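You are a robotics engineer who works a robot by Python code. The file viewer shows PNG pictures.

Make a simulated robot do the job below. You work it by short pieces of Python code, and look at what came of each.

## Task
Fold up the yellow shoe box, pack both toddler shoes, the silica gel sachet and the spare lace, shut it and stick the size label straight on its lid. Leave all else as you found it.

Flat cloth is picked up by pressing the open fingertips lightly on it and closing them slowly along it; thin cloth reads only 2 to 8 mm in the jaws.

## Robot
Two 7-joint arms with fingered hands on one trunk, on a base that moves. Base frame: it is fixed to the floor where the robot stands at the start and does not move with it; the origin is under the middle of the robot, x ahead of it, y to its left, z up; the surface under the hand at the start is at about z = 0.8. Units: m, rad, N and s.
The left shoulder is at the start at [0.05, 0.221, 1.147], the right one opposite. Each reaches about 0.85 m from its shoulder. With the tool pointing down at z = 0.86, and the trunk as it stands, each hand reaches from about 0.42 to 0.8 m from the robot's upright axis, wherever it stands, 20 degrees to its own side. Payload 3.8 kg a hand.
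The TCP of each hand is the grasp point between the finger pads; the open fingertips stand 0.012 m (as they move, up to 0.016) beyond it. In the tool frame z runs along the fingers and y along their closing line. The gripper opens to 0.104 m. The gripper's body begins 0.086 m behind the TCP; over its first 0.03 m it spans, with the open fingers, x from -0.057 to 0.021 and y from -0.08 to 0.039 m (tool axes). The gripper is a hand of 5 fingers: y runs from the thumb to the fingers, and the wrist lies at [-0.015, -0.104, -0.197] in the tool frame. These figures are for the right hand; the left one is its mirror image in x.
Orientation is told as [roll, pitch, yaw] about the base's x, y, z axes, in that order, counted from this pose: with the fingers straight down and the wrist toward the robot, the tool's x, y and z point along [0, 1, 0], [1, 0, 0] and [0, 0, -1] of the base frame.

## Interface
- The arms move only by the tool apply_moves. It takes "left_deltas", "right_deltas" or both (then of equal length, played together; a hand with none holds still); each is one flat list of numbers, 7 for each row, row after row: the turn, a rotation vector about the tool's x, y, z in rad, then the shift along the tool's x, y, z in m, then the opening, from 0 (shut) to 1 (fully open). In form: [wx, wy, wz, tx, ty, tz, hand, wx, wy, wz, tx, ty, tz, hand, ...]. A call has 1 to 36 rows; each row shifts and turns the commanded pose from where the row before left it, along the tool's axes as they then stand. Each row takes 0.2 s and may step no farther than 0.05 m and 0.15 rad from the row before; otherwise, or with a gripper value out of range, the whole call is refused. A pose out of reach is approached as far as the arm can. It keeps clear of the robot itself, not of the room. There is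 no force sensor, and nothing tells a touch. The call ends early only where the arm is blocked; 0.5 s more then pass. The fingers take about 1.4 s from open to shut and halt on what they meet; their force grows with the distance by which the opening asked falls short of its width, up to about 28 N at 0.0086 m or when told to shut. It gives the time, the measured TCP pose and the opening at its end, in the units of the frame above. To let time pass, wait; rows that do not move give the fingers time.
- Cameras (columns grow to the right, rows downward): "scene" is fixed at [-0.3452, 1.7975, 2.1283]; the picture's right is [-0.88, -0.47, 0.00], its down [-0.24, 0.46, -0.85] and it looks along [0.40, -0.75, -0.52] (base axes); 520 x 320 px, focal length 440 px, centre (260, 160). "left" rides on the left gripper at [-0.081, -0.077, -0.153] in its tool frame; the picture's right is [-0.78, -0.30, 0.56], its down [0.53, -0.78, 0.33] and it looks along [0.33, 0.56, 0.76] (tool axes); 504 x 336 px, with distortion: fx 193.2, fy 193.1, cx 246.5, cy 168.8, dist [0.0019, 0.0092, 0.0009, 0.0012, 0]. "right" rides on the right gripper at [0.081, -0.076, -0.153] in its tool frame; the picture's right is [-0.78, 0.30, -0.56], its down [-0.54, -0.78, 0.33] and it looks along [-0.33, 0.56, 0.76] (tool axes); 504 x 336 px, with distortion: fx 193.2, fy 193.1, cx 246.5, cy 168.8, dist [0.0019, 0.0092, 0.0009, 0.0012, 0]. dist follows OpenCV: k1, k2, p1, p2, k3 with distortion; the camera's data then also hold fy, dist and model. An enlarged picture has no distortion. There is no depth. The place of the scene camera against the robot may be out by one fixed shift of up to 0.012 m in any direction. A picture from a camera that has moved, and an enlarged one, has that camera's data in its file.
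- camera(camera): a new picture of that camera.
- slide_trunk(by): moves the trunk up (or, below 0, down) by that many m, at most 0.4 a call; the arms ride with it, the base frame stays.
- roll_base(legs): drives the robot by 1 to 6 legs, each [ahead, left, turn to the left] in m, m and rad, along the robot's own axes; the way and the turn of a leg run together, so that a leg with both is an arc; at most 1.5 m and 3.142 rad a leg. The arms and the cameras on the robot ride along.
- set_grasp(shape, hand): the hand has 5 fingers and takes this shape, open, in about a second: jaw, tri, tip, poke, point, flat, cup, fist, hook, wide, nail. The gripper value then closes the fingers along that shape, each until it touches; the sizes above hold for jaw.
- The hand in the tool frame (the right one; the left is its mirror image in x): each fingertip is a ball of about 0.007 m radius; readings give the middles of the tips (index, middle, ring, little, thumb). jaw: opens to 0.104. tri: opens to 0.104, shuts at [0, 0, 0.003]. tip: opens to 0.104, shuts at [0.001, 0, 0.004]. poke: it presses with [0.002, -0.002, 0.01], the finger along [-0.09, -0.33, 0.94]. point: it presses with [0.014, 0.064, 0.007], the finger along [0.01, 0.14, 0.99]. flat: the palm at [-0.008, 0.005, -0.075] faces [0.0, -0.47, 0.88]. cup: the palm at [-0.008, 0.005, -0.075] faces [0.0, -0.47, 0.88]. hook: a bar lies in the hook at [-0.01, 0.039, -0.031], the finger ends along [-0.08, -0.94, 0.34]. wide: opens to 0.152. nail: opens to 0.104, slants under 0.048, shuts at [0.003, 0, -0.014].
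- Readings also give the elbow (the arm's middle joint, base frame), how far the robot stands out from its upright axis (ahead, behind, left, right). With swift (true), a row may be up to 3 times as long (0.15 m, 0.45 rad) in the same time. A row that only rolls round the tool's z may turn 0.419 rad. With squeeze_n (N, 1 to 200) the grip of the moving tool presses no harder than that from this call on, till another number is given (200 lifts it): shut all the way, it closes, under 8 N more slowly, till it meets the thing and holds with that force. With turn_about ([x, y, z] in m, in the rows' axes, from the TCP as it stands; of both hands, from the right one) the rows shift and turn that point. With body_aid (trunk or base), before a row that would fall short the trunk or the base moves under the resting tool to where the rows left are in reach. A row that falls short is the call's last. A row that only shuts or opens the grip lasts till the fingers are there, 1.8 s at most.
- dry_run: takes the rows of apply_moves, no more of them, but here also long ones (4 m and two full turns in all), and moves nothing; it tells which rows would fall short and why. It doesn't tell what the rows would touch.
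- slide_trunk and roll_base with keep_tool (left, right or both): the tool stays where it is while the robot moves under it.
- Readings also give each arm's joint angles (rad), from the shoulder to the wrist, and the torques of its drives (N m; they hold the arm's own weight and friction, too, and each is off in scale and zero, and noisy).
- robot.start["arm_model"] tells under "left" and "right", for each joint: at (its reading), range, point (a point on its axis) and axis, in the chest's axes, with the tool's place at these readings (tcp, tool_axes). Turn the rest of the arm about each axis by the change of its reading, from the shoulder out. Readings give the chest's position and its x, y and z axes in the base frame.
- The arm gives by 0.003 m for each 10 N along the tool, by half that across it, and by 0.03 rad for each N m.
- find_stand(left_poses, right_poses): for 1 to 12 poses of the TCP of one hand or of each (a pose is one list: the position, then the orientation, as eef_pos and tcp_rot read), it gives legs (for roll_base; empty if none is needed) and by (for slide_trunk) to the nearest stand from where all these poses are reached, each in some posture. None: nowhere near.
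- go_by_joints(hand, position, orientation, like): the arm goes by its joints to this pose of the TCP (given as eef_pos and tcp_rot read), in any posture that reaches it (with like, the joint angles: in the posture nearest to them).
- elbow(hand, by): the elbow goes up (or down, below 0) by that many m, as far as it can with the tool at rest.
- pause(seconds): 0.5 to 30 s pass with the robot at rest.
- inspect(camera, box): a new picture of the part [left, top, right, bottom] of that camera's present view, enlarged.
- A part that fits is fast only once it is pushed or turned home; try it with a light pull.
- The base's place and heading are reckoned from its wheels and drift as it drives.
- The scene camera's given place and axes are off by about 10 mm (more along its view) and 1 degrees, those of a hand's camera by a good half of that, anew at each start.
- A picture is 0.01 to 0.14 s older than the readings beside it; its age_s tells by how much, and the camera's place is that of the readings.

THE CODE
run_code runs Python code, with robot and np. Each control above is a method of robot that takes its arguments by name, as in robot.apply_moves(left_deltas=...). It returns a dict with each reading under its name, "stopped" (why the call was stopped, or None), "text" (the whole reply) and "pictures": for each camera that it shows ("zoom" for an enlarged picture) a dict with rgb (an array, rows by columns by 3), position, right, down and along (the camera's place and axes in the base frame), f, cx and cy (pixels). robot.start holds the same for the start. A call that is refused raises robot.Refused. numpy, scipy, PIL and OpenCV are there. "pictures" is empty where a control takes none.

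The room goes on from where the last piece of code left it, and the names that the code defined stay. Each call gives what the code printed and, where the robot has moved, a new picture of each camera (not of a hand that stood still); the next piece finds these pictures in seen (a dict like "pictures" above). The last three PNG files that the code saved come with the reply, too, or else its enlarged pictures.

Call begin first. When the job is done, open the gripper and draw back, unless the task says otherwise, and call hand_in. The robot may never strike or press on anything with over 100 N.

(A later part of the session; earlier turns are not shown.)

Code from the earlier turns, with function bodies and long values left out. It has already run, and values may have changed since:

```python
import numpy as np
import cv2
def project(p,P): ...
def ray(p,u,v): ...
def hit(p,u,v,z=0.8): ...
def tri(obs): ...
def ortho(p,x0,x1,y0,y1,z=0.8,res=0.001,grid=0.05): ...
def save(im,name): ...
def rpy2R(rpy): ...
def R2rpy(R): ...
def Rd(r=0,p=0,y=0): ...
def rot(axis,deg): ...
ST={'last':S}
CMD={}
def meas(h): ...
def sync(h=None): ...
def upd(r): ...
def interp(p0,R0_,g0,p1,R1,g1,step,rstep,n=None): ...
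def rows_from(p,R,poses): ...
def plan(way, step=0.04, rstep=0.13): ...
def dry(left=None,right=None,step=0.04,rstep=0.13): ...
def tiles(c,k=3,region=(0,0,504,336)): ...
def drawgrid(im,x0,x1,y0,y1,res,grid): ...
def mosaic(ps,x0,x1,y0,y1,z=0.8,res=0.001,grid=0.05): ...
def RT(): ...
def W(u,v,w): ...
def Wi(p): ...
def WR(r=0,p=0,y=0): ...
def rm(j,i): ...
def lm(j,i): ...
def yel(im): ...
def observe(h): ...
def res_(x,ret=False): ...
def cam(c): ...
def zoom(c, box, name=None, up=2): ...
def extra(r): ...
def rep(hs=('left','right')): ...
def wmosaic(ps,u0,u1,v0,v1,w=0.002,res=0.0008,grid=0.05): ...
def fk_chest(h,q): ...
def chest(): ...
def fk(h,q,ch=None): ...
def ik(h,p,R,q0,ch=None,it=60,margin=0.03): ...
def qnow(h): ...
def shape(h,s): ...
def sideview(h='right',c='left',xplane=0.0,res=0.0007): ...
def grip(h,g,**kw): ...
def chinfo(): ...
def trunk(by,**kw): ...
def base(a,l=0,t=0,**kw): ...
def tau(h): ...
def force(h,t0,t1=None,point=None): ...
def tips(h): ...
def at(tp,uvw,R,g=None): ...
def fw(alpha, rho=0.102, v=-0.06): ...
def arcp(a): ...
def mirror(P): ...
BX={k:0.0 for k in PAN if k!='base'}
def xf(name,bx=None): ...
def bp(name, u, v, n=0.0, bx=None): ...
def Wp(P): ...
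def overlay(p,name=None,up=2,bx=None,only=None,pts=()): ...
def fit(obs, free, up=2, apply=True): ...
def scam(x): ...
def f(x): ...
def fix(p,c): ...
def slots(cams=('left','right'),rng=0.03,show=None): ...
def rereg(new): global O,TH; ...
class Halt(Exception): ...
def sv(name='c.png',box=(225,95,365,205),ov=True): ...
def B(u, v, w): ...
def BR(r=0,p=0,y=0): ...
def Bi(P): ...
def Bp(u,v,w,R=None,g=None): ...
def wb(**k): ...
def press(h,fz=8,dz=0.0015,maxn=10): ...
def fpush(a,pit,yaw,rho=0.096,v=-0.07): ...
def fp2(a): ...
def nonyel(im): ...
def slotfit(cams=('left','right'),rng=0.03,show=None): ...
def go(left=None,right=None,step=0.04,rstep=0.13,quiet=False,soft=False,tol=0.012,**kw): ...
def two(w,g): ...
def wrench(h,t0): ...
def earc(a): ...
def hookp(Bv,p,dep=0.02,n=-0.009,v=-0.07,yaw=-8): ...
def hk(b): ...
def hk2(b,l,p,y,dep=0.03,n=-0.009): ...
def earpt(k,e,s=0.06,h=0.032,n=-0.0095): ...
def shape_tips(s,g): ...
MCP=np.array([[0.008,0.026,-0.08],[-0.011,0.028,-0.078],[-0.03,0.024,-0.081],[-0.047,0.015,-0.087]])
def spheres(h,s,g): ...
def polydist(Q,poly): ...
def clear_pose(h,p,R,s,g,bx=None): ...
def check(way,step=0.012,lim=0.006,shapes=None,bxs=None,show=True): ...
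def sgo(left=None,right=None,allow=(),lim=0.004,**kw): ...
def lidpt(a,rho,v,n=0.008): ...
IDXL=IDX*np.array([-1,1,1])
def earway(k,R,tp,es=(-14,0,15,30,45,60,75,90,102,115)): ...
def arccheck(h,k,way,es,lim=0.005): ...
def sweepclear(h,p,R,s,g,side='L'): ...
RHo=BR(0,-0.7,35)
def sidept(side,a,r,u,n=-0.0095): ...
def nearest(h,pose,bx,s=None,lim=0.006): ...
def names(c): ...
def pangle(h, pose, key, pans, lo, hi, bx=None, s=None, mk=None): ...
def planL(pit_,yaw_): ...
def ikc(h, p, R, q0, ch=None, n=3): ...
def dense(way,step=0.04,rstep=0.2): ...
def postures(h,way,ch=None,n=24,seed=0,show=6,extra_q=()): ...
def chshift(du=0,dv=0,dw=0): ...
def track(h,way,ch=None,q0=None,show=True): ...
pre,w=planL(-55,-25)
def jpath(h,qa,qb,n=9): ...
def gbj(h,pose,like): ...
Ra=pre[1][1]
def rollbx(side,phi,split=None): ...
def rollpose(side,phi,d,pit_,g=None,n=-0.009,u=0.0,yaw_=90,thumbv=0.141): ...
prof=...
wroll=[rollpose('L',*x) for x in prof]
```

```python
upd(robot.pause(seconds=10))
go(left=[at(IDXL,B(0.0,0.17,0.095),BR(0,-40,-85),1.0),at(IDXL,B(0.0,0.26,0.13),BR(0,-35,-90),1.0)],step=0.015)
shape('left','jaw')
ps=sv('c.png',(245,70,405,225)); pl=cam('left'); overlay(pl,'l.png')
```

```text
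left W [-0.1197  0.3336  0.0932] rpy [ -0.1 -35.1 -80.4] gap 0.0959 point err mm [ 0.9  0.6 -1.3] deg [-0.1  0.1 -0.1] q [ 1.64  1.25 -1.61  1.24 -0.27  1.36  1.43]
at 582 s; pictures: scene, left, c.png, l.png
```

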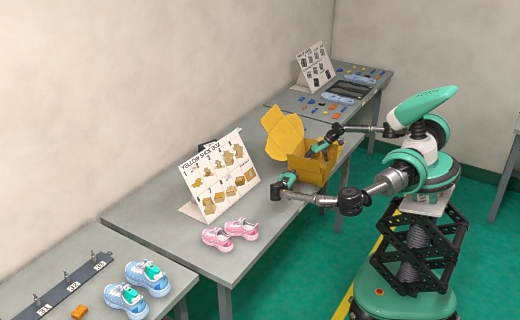

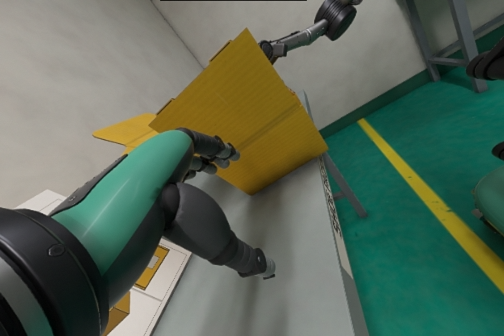

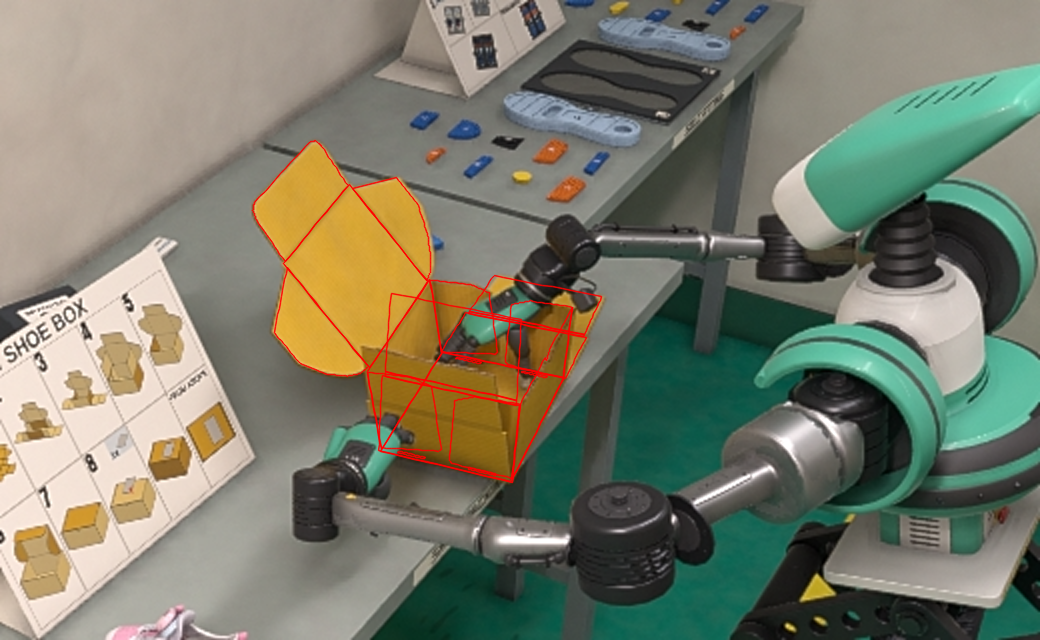

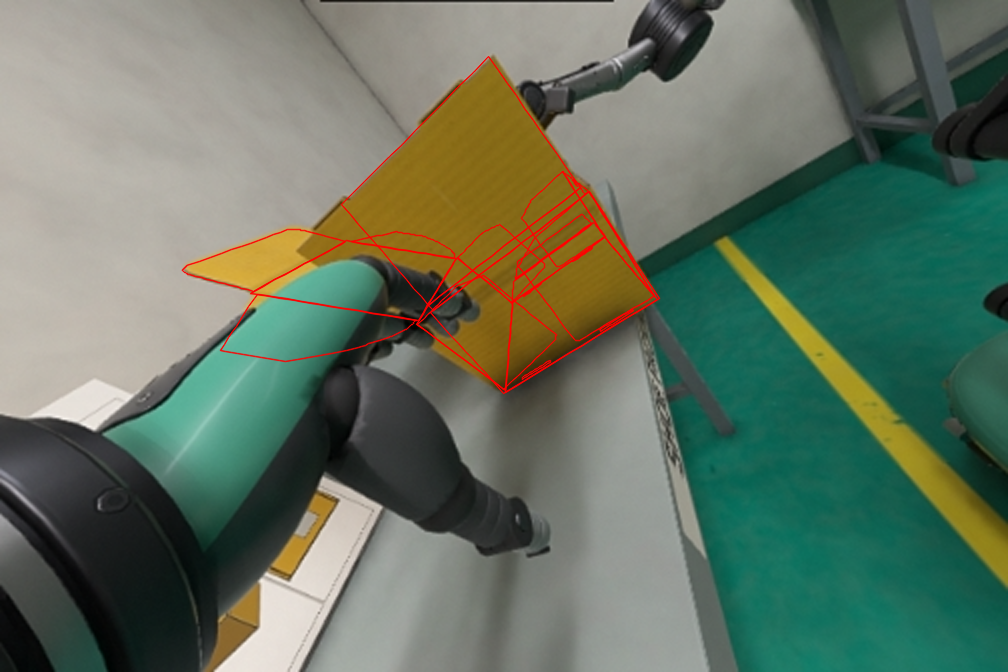

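```python
fit([(ps,'iL',0.081,0.363,361,347),(ps,'iL',-0.081,0.363,496,375),(pl,'iL',0.081,0.363,297,252)],['sL'])
TL=[0.011,0.007+0.052*0.9,0.004]
sgo(left=[at(TL,B(0,0.26,0.19),BR(0,-35,-90),0.9),at(TL,B(0,0.235,0.195),BR(0,-35,-90),0.9)])
go(left=[at(TL,B(0,0.18,0.208),BR(0,-35,-90),0.9)]+wroll[:5],step=0.012,rstep=0.06)
BX.update(sL=90,rL=75,iL=0)
ps=sv('c.png',(275,110,375,200)); pl=cam('left'); overlay(pl,'l.png'); overlay(cam('right'),'r.png'); rep()
```

```text
{'sL': 65.3713} res mm [1.6 0.1 0.1 1.  3.1 0.3]
check(10): clear
left W [-0.1389  0.2989  0.1658] rpy [ -0.2 -35.1 -80.4] gap 0.0913 jaw err mm [ 0.7  0.1 -1.6] deg [-0.1  0.1 -0.2] q [ 1.74  1.35 -1.53  1.48 -0.33  1.28  1.65]
left W [-0.1082  0.1153  0.1477] rpy [ -0.1  -5.3 -80.4] gap 0.0925 jaw err mm [-0.1  1.7  0.1] deg [-0.3  0.1 -0.1] q [ 2.1   0.87 -1.82  1.63 -0.86  1.    2.32]
left W [-0.1082  0.1153  0.1477] rpy [ -0.1  -5.3 -80.4] gap 0.0925 jaw err mm [-0.1  1.7  0.1] deg [-0.3  0.1 -0.1] q [ 2.1   0.87 -1.82  1.63 -0.86  1.    2.32]
right W [-0.0741 -0.0242  0.0133] rpy [-0.2 -1.2 44.7] gap 0.0923 jaw err mm [-0.9  1.7  7.3] deg [ 0.2 -0.5  0. ] q [ 1.23  0.6  -1.05  1.7   1.03 -1.13  0.16]
at 590 s; pictures: scene, left, c.png, l.png, r.png
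```

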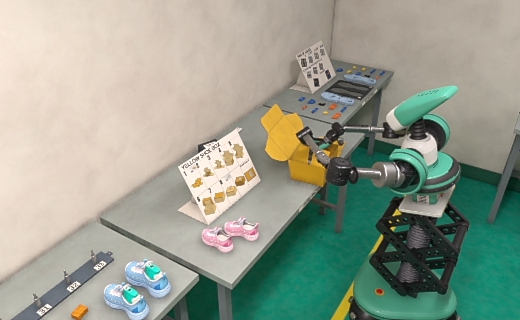

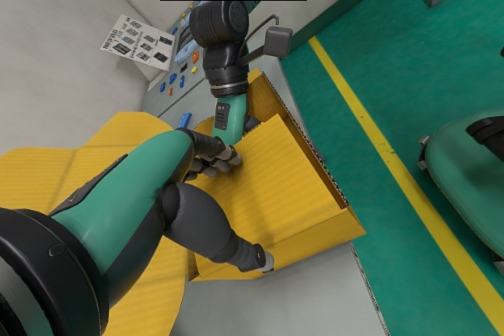

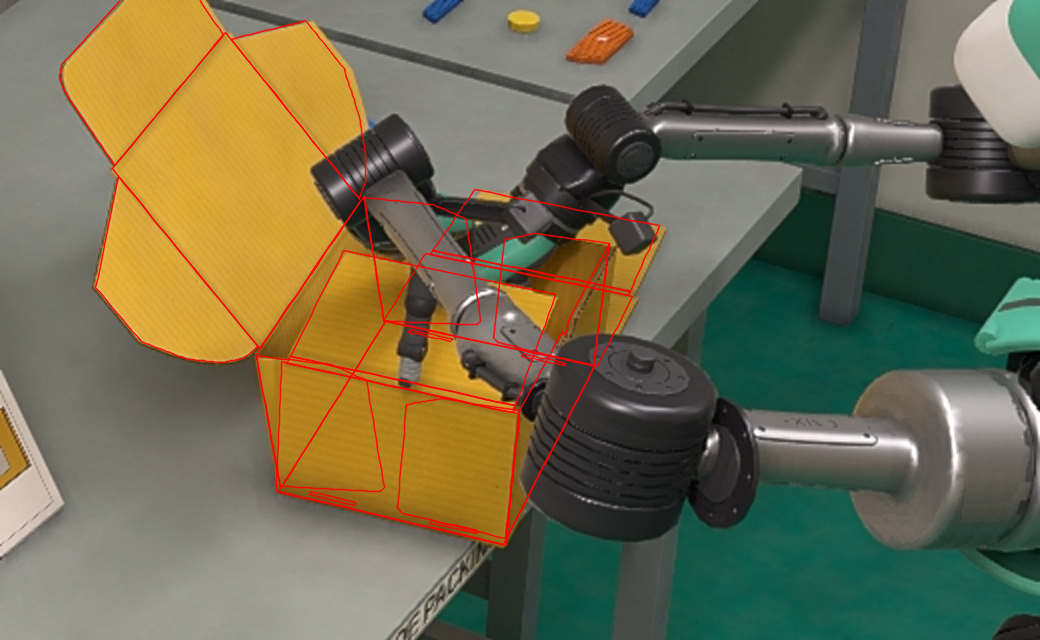

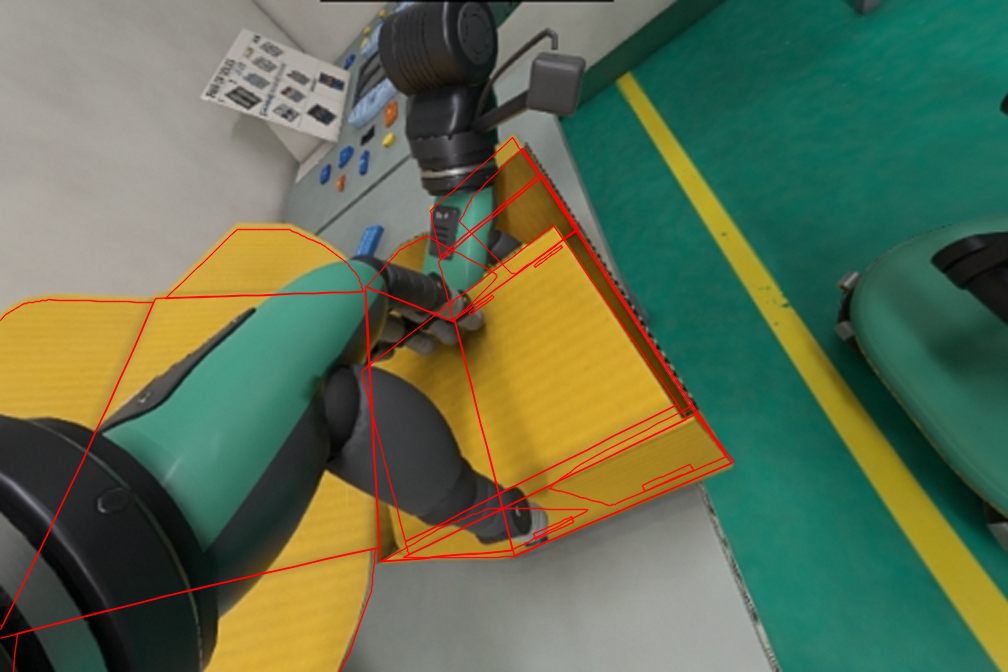

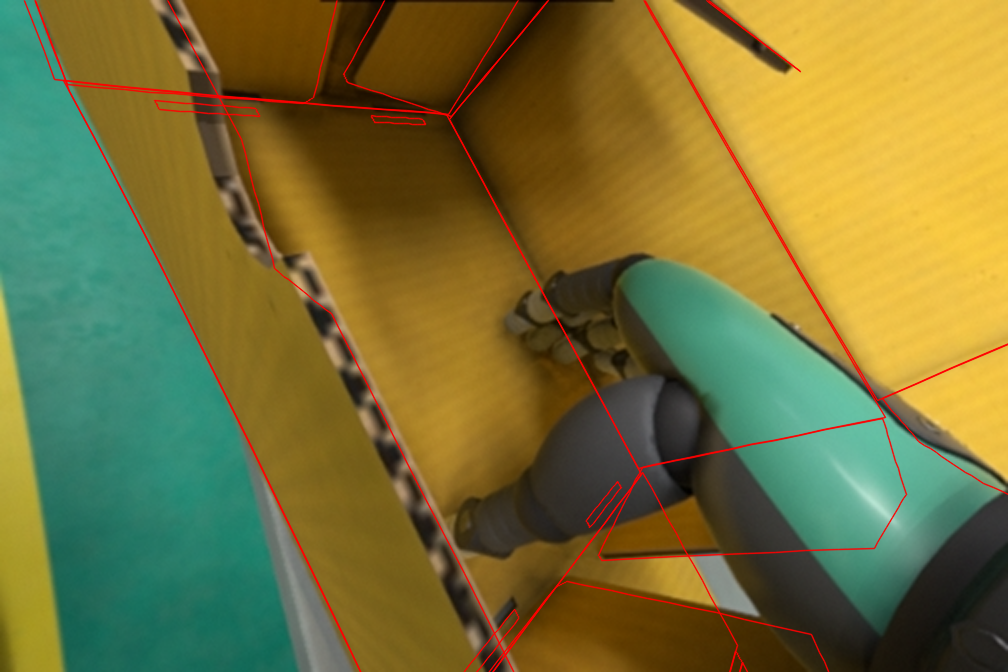

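```python
w2=[rollpose('L',90,0.085,0,0.95),rollpose('L',105,0.082,0,thumbv=0.15),rollpose('L',120,0.08,0,thumbv=0.146),rollpose('L',135,0.078,0,thumbv=0.143),rollpose('L',150,0.076,0)]
t0L=tau('left')
go(left=w2,step=0.008,squeeze_n=15)
print(force('left',t0L).round(1))
BX.update(sL=90,rL=90,iL=60)
ps=sv('c.png',(275,110,375,200)); pl=cam('left'); overlay(pl,'l.png'); overlay(cam('right'),'r.png'); rep()
```

```text
left W [-0.1085  0.1231  0.0749] rpy [  1.3  -3.6 -80.5] gap 0.0872 jaw err mm [ 2.  -4.9 17.2] deg [-3.3 -1.8 -0.1] q [ 2.    0.88 -1.86  1.66 -0.94  0.89  2.26]
Traceback (most recent call last):
  File "code121", line 3, in <module>
    go(left=w2,step=0.008,squeeze_n=15)
    ~~^^^^^^^^^^^^^^^^^^^^^^^^^^^^^^^^^
  File "code44", line 18, in go
    if not soft: raise Halt('short' if short else 'contact error')
                 ^^^^^^^^^^^^^^^^^^^^^^^^^^^^^^^^^^^^^^^^^^^^^^^^^
Halt: contact error
at 593 s; pictures: scene, left
```

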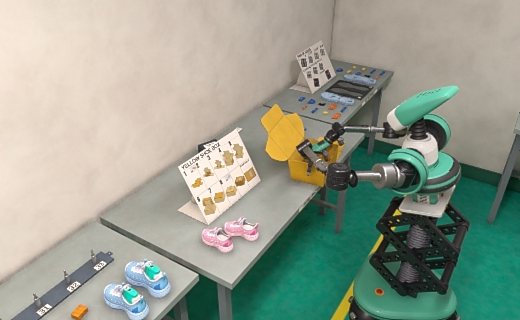

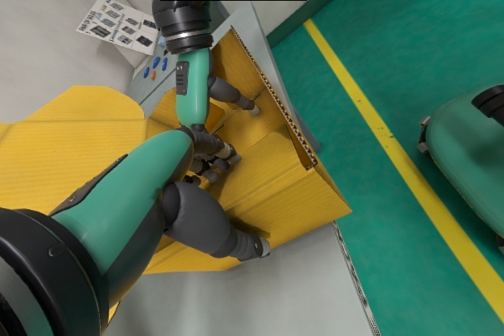

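```python
print(force('left',t0L).round(1), Bi(tips('left')).round(3))
pl=cam('left'); pr=cam('right'); ps=zoom('scene',(275,110,375,200)); pz=zoom('left',(170,100,370,270),'lz.png')
go(left=(CMD['left'][0]+np.array([0,0,0.014]),None,0.6),soft=True)
print(force('left',t0L).round(1))
BX.update(sL=90,rL=90,iL=40)
overlay(pr,'r.png'); overlay(ps,'c.png')
```

```text
[-2.2 -7.6 38.2] [[-0.016  0.05   0.075]
 [ 0.     0.048  0.075]
 [ 0.017  0.056  0.079]
 [ 0.033  0.058  0.093]
 [-0.009  0.145  0.067]]
left W [-0.1098  0.1247  0.079 ] rpy [  0.6  -2.1 -80.4] gap 0.0879 jaw err mm [ 0.7 -3.3  7.3] deg [-2. -1.  0.] q [ 2.02  0.87 -1.87  1.66 -0.95  0.91  2.3 ]
[ 1.4 -8.  15.6]
at 597 s; pictures: scene, right, left, lz.png, r.png, c.png
```

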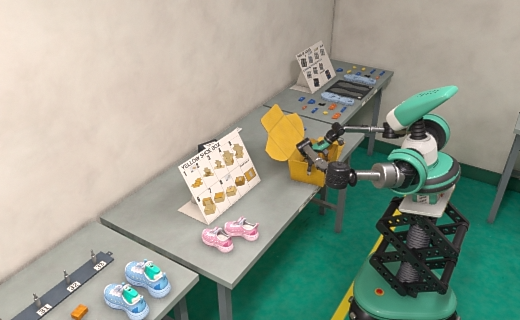

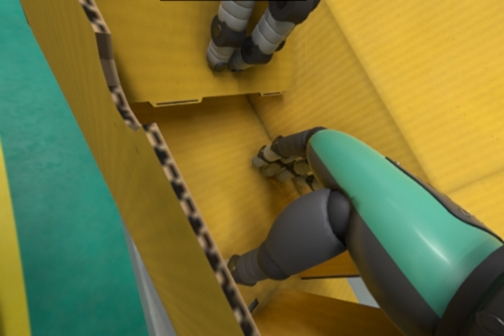

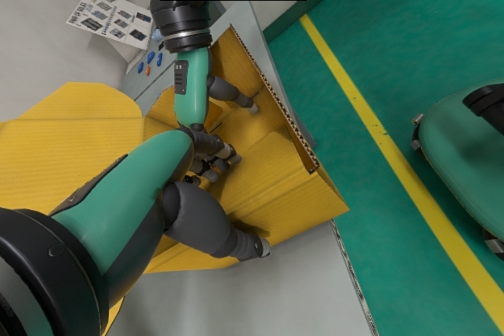

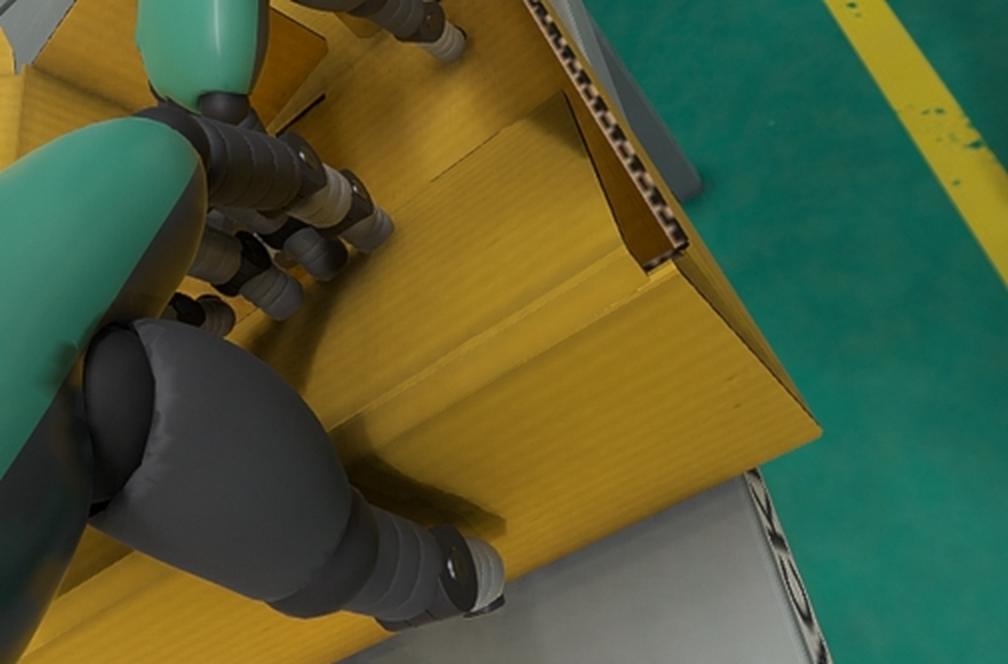

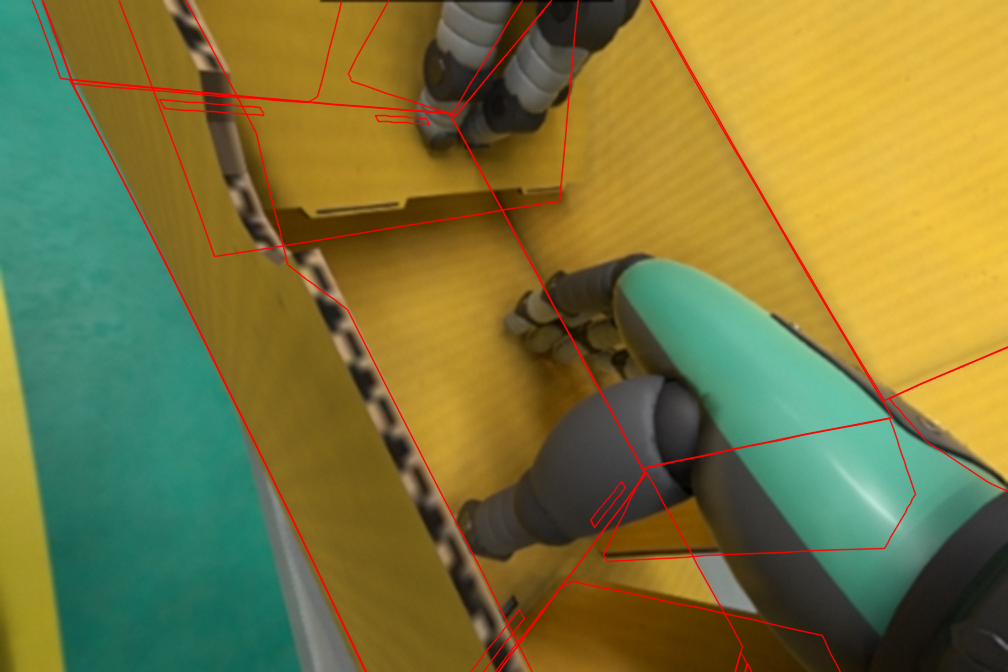

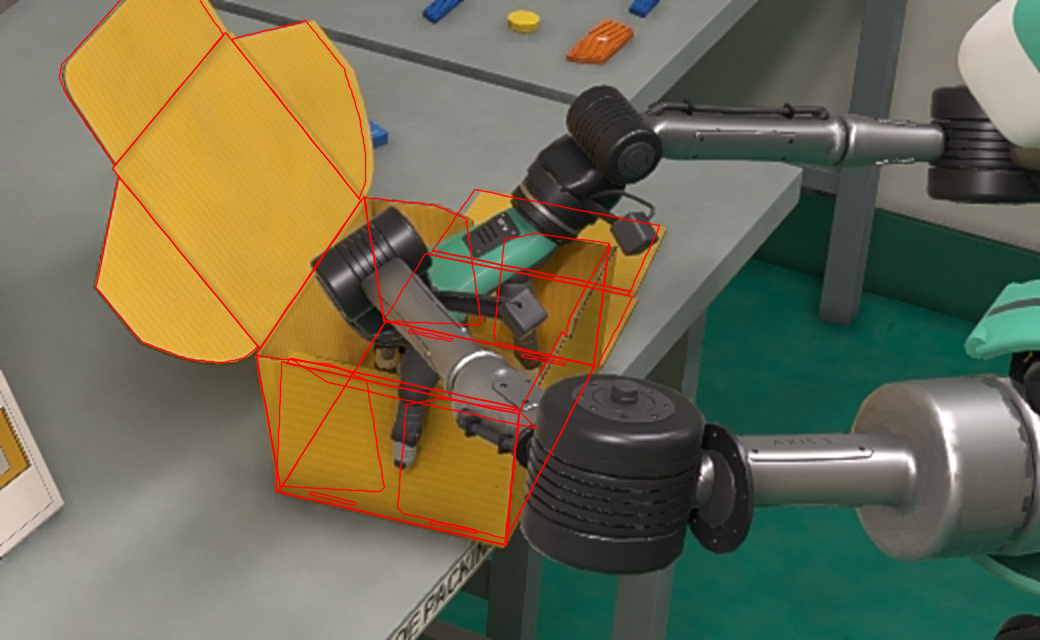

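```python
go(left=(CMD['left'][0]+np.array([0,0,0.013]),None,0.8),soft=True)
print(force('left',t0L).round(1), Bi(tips('left')).round(3))
pl=cam('left')
def drawhand(p,h,name,up=2,only=None):
    im=cv2.resize(np.ascontiguousarray(p['rgb']),None,fx=up,fy=up,interpolation=cv2.INTER_CUBIC)
    g=ST['last'][h+'_finger_gap']/0.104; nm,C,r=spheres(h,ST['last'][h+'_shape'],g); pp,RR=meas(h)
    for n_,c_,r_ in zip(nm,C,r):
        if only and n_ not in only: continue
        P=pp+RR@c_; dep=(P-p['position'])@np.array(p['along'])
        if dep<0.02: continue
        uv=(project(p,P)+0.5)*up
        if np.all(np.abs(uv)<3000): cv2.circle(im,(int(uv[0]),int(uv[1])),int(r_/dep*p['f']*up),(0,255,255),1,cv2.LINE_AA)
    save(im,name)
drawhand(pl,'left','l.png',only=['thumb','idx'])
drawhand(zoom('left',(140,110,340,290)),'left','lz.png',only=['thumb','idx'])
print(MCP)
nm,C,r=spheres('left','jaw',0.8); print(np.c_[C,r][nm=='thumb'].round(3))
```

```text
left W [-0.1103  0.1263  0.0855] rpy [  0.2  -0.6 -80.5] gap 0.0874 jaw err mm [ 0.2 -1.7  0.8] deg [-0.6 -0.3 -0.1] q [ 2.04  0.86 -1.87  1.66 -0.96  0.94  2.32]
[ 1.4 -5.9  1.4] [[-0.018  0.056  0.082]
 [ 0.     0.054  0.082]
 [ 0.017  0.058  0.086]
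 [ 0.032  0.061  0.1  ]
 [-0.01   0.149  0.08 ]]
[[ 0.008  0.026 -0.08 ]
 [-0.011  0.028 -0.078]
 [-0.03   0.024 -0.081]
 [-0.047  0.015 -0.087]]
[[-0.004 -0.022 -0.098  0.017]
 [-0.003 -0.029 -0.084  0.016]
 [-0.003 -0.036 -0.069  0.015]
 [-0.002 -0.043 -0.055  0.014]
 [-0.002 -0.043 -0.055  0.012]
 [-0.002 -0.047 -0.039  0.011]
 [-0.001 -0.05  -0.023  0.01 ]
 [-0.001 -0.05  -0.023  0.01 ]
 [-0.    -0.05  -0.01   0.01 ]
 [-0.    -0.049  0.003  0.009]]
at 599 s; pictures: scene, left, l.png, lz.png
```

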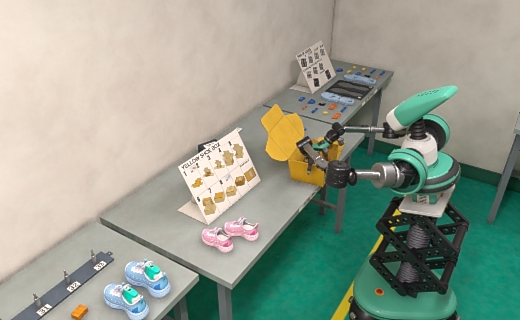

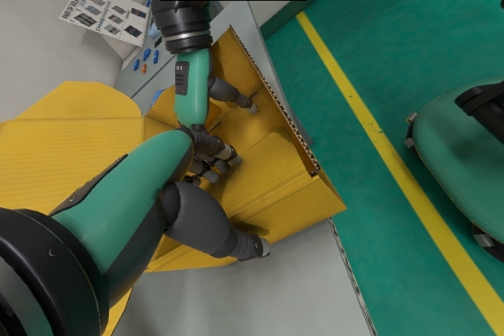

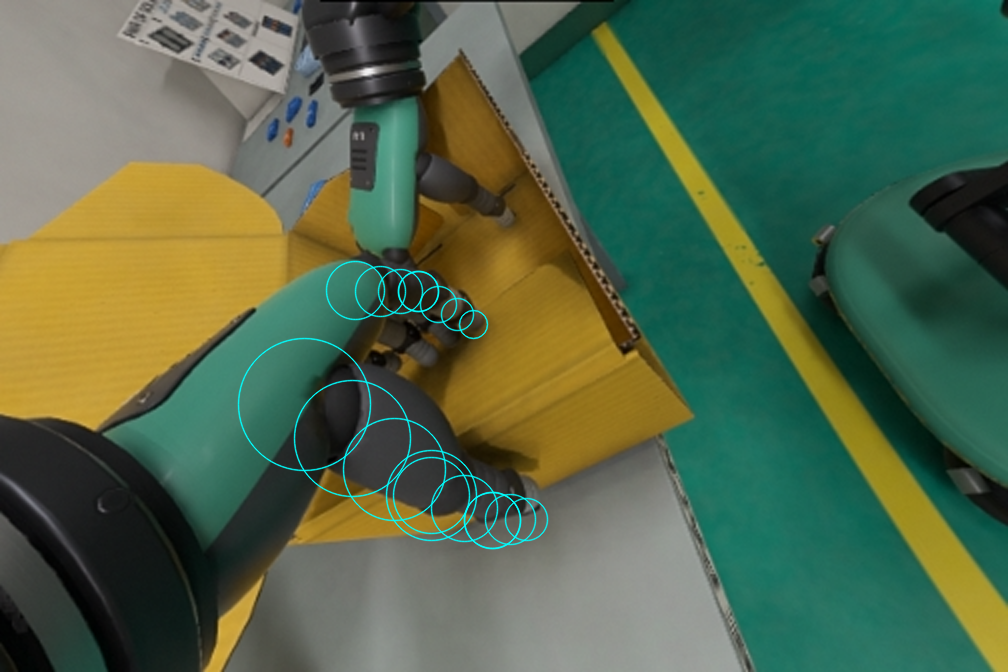

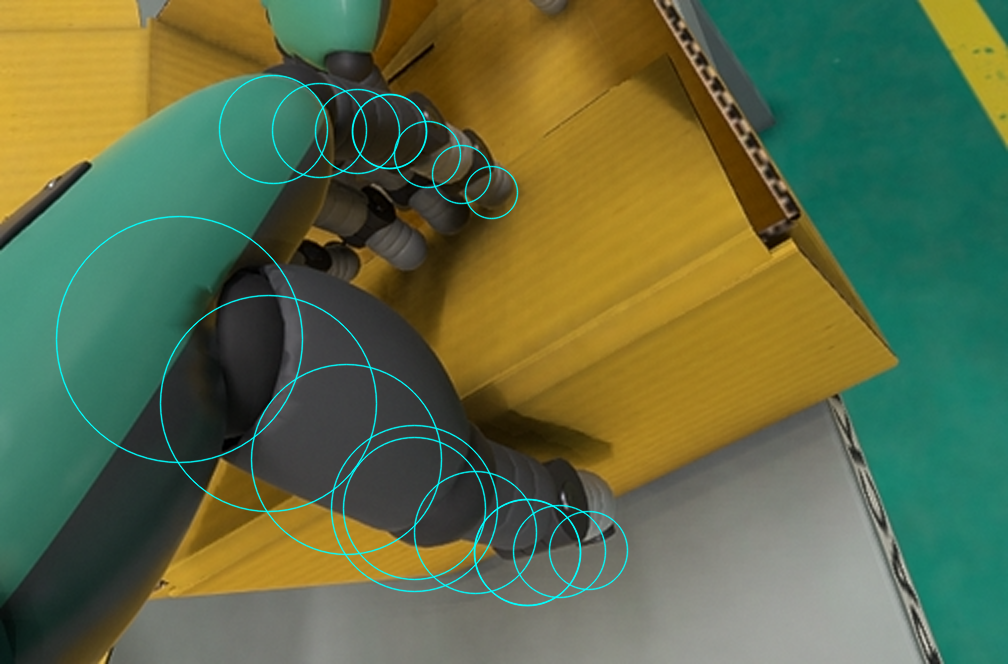

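```python
pz=zoom('left',(140,110,340,290)); pp,RR=meas('left')
for nm_,(a,b),rad in(('base',(275,350),80),('mound',(345,385),115),('mcp',(425,485),62),('ip',(535,510),48),('tip',(583,505),32)):
    o,d=ray(pz,a/2,b/2); o=RR.T@(o-pp); d=RR.T@d; t=(-0.002-o[0])/d[0]; print(nm_,(o+t*d).round(4),round(rad/2/pz['f']*t,4))
print((RR.T@(Wp(tips('left'))-pp).T).T.round(4))
```

```text
base [-0.002  -0.0189 -0.08  ] 0.0138
mound [-0.002  -0.0228 -0.0659] 0.021
mcp [-0.002  -0.0395 -0.0506] 0.0118
ip [-0.002  -0.0434 -0.0173] 0.0108
tip [-0.002  -0.0419  0.0039] 0.008
[[-0.0065  0.0505  0.004 ]
 [ 0.0115  0.052   0.0037]
 [ 0.0281  0.0479  0.0001]
 [ 0.0429  0.0456 -0.0141]
 [ 0.0005 -0.043   0.0053]]
at 599 s; pictures: 983_zoom.png
```

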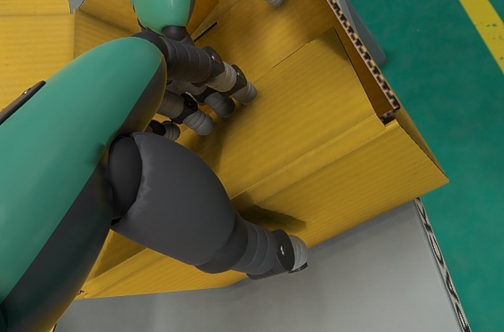

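```python
_sph=spheres
def spheres(h,s,g):
    nm,C,r=_sph(h,s,g); k=nm!='thumb'; tip=C[nm=='thumb'][-1]
    b0=np.array([tip[0]*0+(-0.002 if h=='left' else 0.002),-0.019,-0.08]); d=tip-b0; L=np.linalg.norm(d); e=d/L
    nrm=np.array([0,-e[2],e[1]]); nrm/=np.linalg.norm(nrm); bend=np.sqrt(max(0.046**2-L*L/4,0))
    m=b0+d*0.38+nrm*(0.004+bend*0.55); ip=b0+d*0.75+nrm*(0.002+bend*0.35)
    T=[(b0,0.016),(b0+(m-b0)*0.42-nrm*0.003,0.021),(m,0.0125),((m+ip)/2,0.0105),(ip,0.0105),((ip+tip)/2,0.009),(tip,0.0085)]
    return np.r_[nm[k],['thumb']*len(T)],np.vstack([C[k],[t[0] for t in T]]),np.r_[r[k],[t[1] for t in T]]
Rj=BR(0,0,-90)
w3=[Bp(-0.011,0.141-0.008-0.052*g,ww,Rj,g) for g,ww in((0.7,0.086),(0.55,0.083),(0.4,0.08),(0.25,0.078),(0.12,0.077))]
for p_ in w3:
    a=pangle('left',p_,None,['iL'],-181,-90,mk=lambda a:dict(sL=90,rL=90,iL=-a-90)) 
    print(p_[2],Bi(Wi(p_[0])).round(3),nearest('left',p_,wb(sL=90,rL=90,iL=90)))
```

```text
0.7 [-0.011  0.097  0.086] [('thumb', 'eFL', 5), ('thumb', 'sL', 1), ('thumb', 'rL', 1)]
0.55 [-0.011  0.104  0.083] [('thumb', 'eFL', 6), ('thumb', 'sL', 2), ('thumb', 'rL', 4)]
0.4 [-0.011  0.112  0.08 ] [('thumb', 'eFL', 6), ('thumb', 'sL', 2)]
0.25 [-0.011  0.12   0.078] [('thumb', 'eFL', 6), ('thumb', 'sL', 2)]
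0.12 [-0.011  0.127  0.077] [('idx', 'eFL', 3), ('thumb', 'eFL', 6), ('mid', 'eFL', 4), ('ring', 'eBL', 3), ('lit', 'eBL', 5), ('thumb', 'sL', 2), ('ring', 'iL', 0), ('idx', 'iL', 0), ('mid', 'iL', 0), ('lit', 'iL', 2)]
at 599 s; pictures: none, as the robot has not moved
```

```python
for g,vv,ww in((0.65,0.105,0.086),(0.5,0.109,0.084),(0.35,0.116,0.081),(0.2,0.122,0.079)):
    go(left=Bp(-0.011,vv,ww,Rj,g),step=0.004,quiet=True,tol=0.008)
    print(g,force('left',t0L).round(1),ST['last']['left_finger_gap'],Bi(tips('left'))[[0,4]].round(3).tolist())
BX.update(sL=90,rL=90,iL=75)
pr=cam('right'); overlay(pr,'r.png'); zoom('left',(170,100,370,270),'lz.png');
```

```text
0.65 [ 0.5 -4.1  0.4] 0.0865 [[-0.017, 0.055, 0.082], [-0.011, 0.148, 0.08]]
0.5 [ 1.5 -5.7  3. ] 0.0868 [[-0.018, 0.057, 0.082], [-0.011, 0.15, 0.08]]
0.35 [  1.4 -10.2   5.8] 0.0879 [[-0.02, 0.059, 0.081], [-0.012, 0.155, 0.078]]
0.2 [  0.8 -11.    9.5] 0.0888 [[-0.019, 0.063, 0.08], [-0.012, 0.159, 0.076]]
at 603 s; pictures: scene, right, left, r.png, lz.png
```

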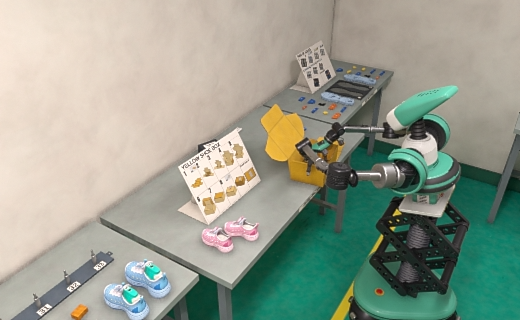

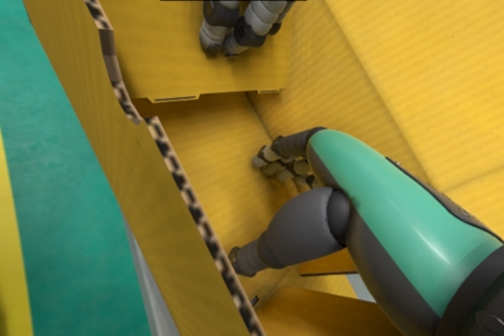

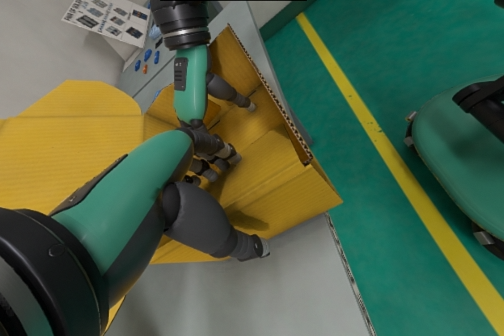

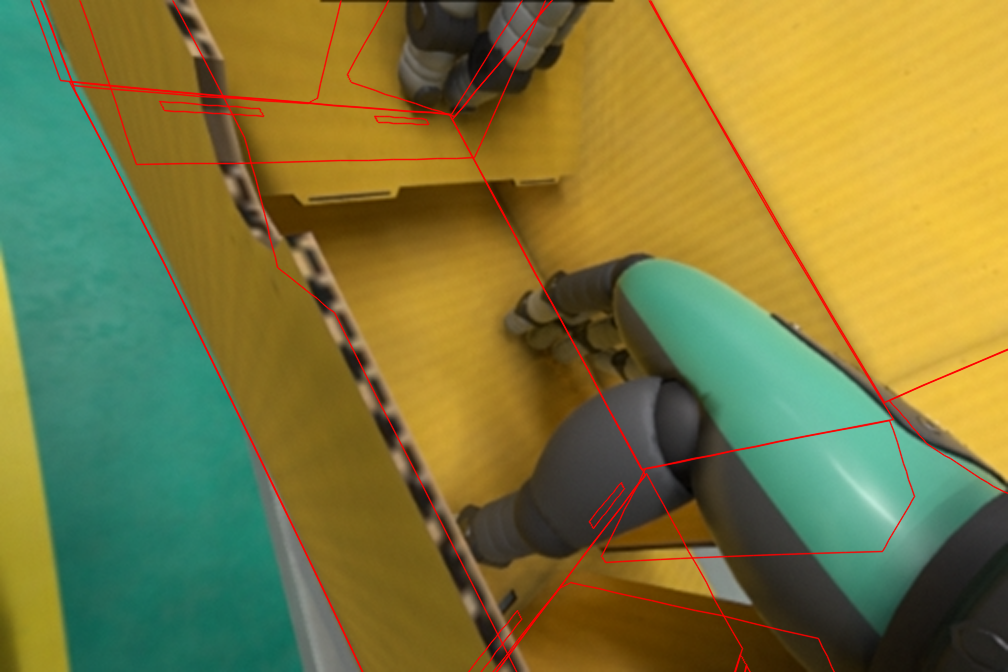

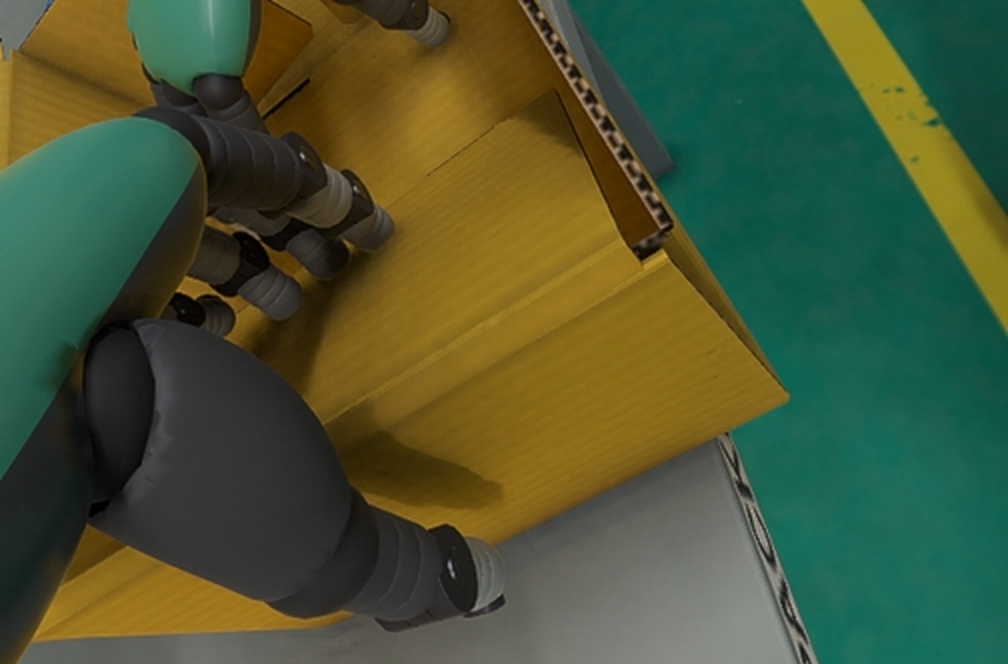

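```python
zoom('left',(270,130,340,200),'a.png'); zoom('left',(120,225,190,285),'b.png'); zoom('scene',(292,148,332,178),'c.png')
go(left=Bp(-0.011,0.104,0.09,Rj,0.85),step=0.004,soft=True)
print(force('left',t0L).round(1))
```

```text
left W [-0.1095  0.1252  0.0887] rpy [  0.   -0.2 -80.2] gap 0.0897 jaw err mm [ 0.3  1.2 -1.3] deg [-0.2 -0.   0.1] q [ 2.05  0.85 -1.88  1.64 -0.95  0.95  2.32]
[ 0.5 -1.1 -1.7]
at 608 s; pictures: scene, left, a.png, b.png, c.png
```

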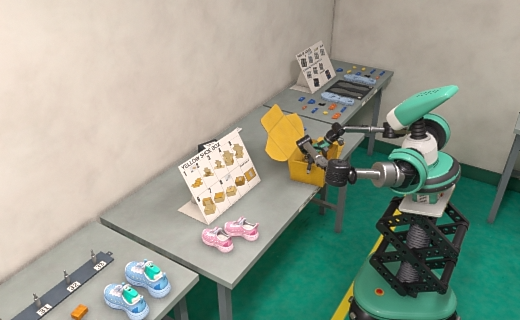

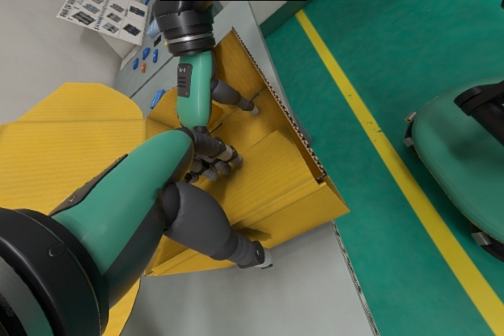

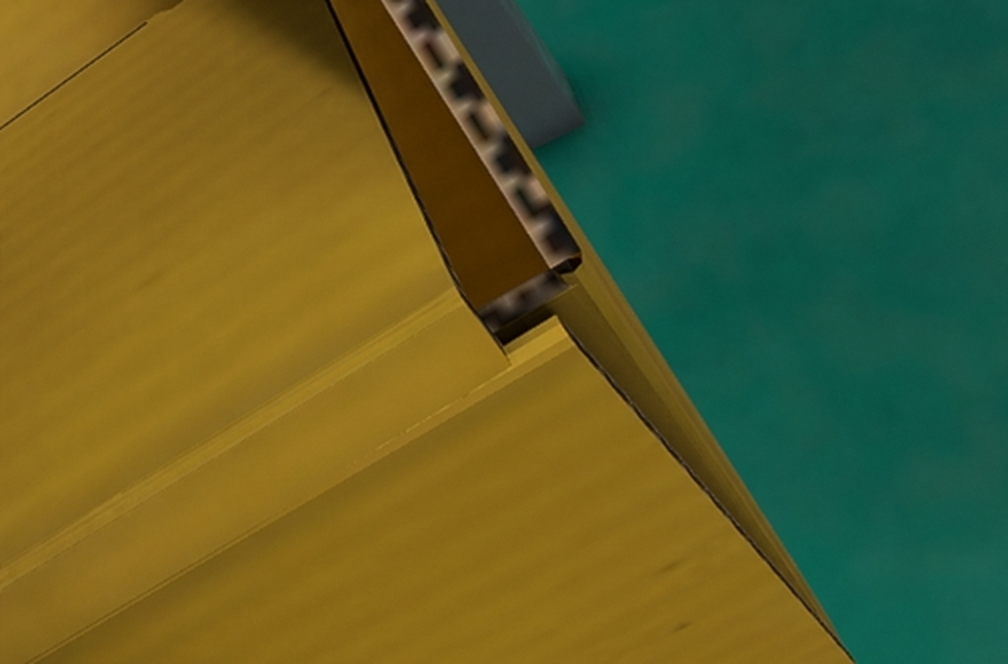

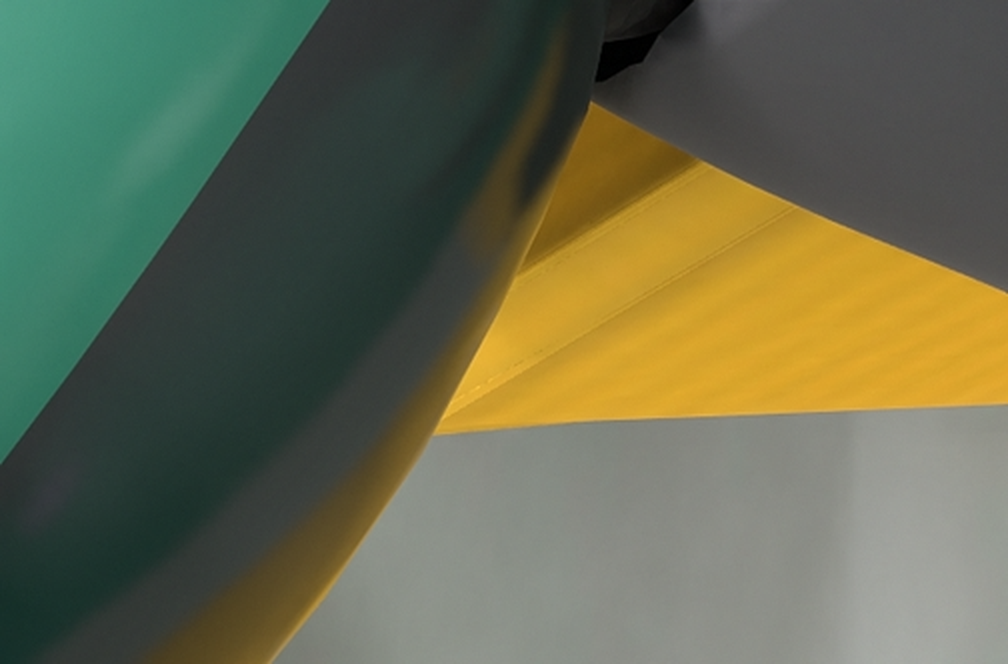

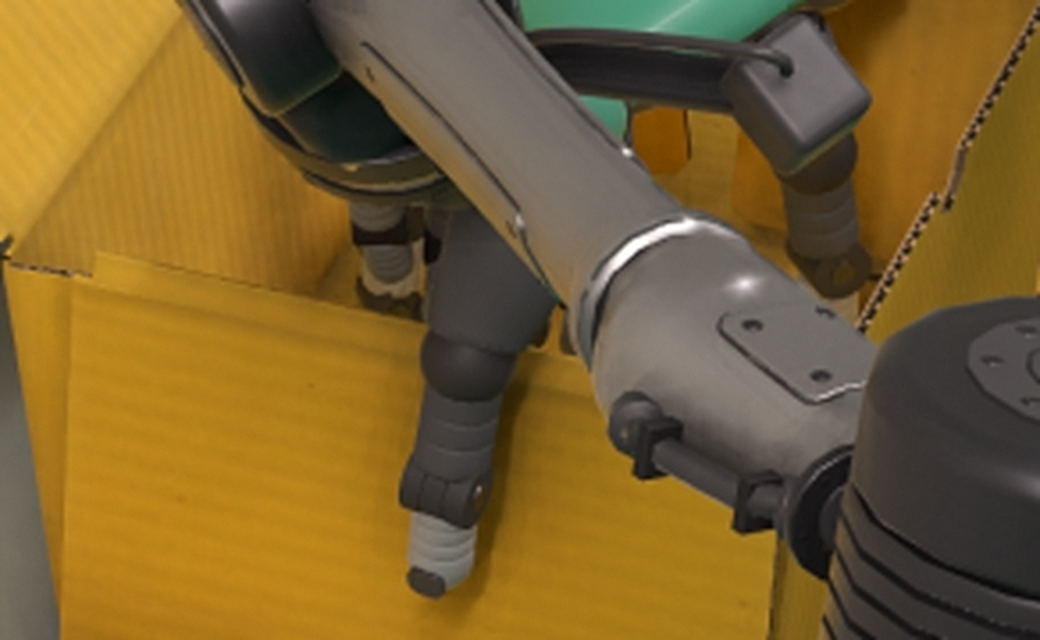

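```python
BX.update(sL=90,rL=65,iL=55)
go(right=Bp(0,-0.05,0.03,RHo,0.88),quiet=True)
sgo(right=[Bp(0,-0.06,0.12,RHo,0.88),Bp(0,-0.08,0.16,BR(0,0,60),0.7)])
shape('right','tip')
ps=zoom('scene',(275,110,375,200)); pl=cam('left'); pr=cam('right')
overlay(pr,'r.png'); overlay(pl,'l.png'); overlay(ps,'c.png'); rep()
```

```text
check(14): clear
right W [-0.0681 -0.0553  0.1592] rpy [ 0.1 -0.2 69.7] gap 0.0716 jaw err mm [ 0.   0.2 -0.8] deg [ 0.2 -0.   0. ] q [ 1.48  0.54 -0.85  1.5   1.48 -1.48 -0.39]
left W [-0.108   0.1242  0.0886] rpy [ -0.1  -0.2 -80.2] gap 0.0904 jaw err mm [ 1.9  0.2 -1.4] deg [-0.2  0.1  0.1] q [ 2.07  0.86 -1.87  1.66 -0.95  0.96  2.34]
right W [-0.0681 -0.0553  0.1588] rpy [ 0.1 -0.3 69.5] gap 0.0934 tip err mm [ 0.   0.2 -1.2] deg [ 0.3  0.  -0.1] q [ 1.48  0.54 -0.85  1.5   1.48 -1.48 -0.39]
at 613 s; pictures: scene, right, r.png, l.png, c.png
```

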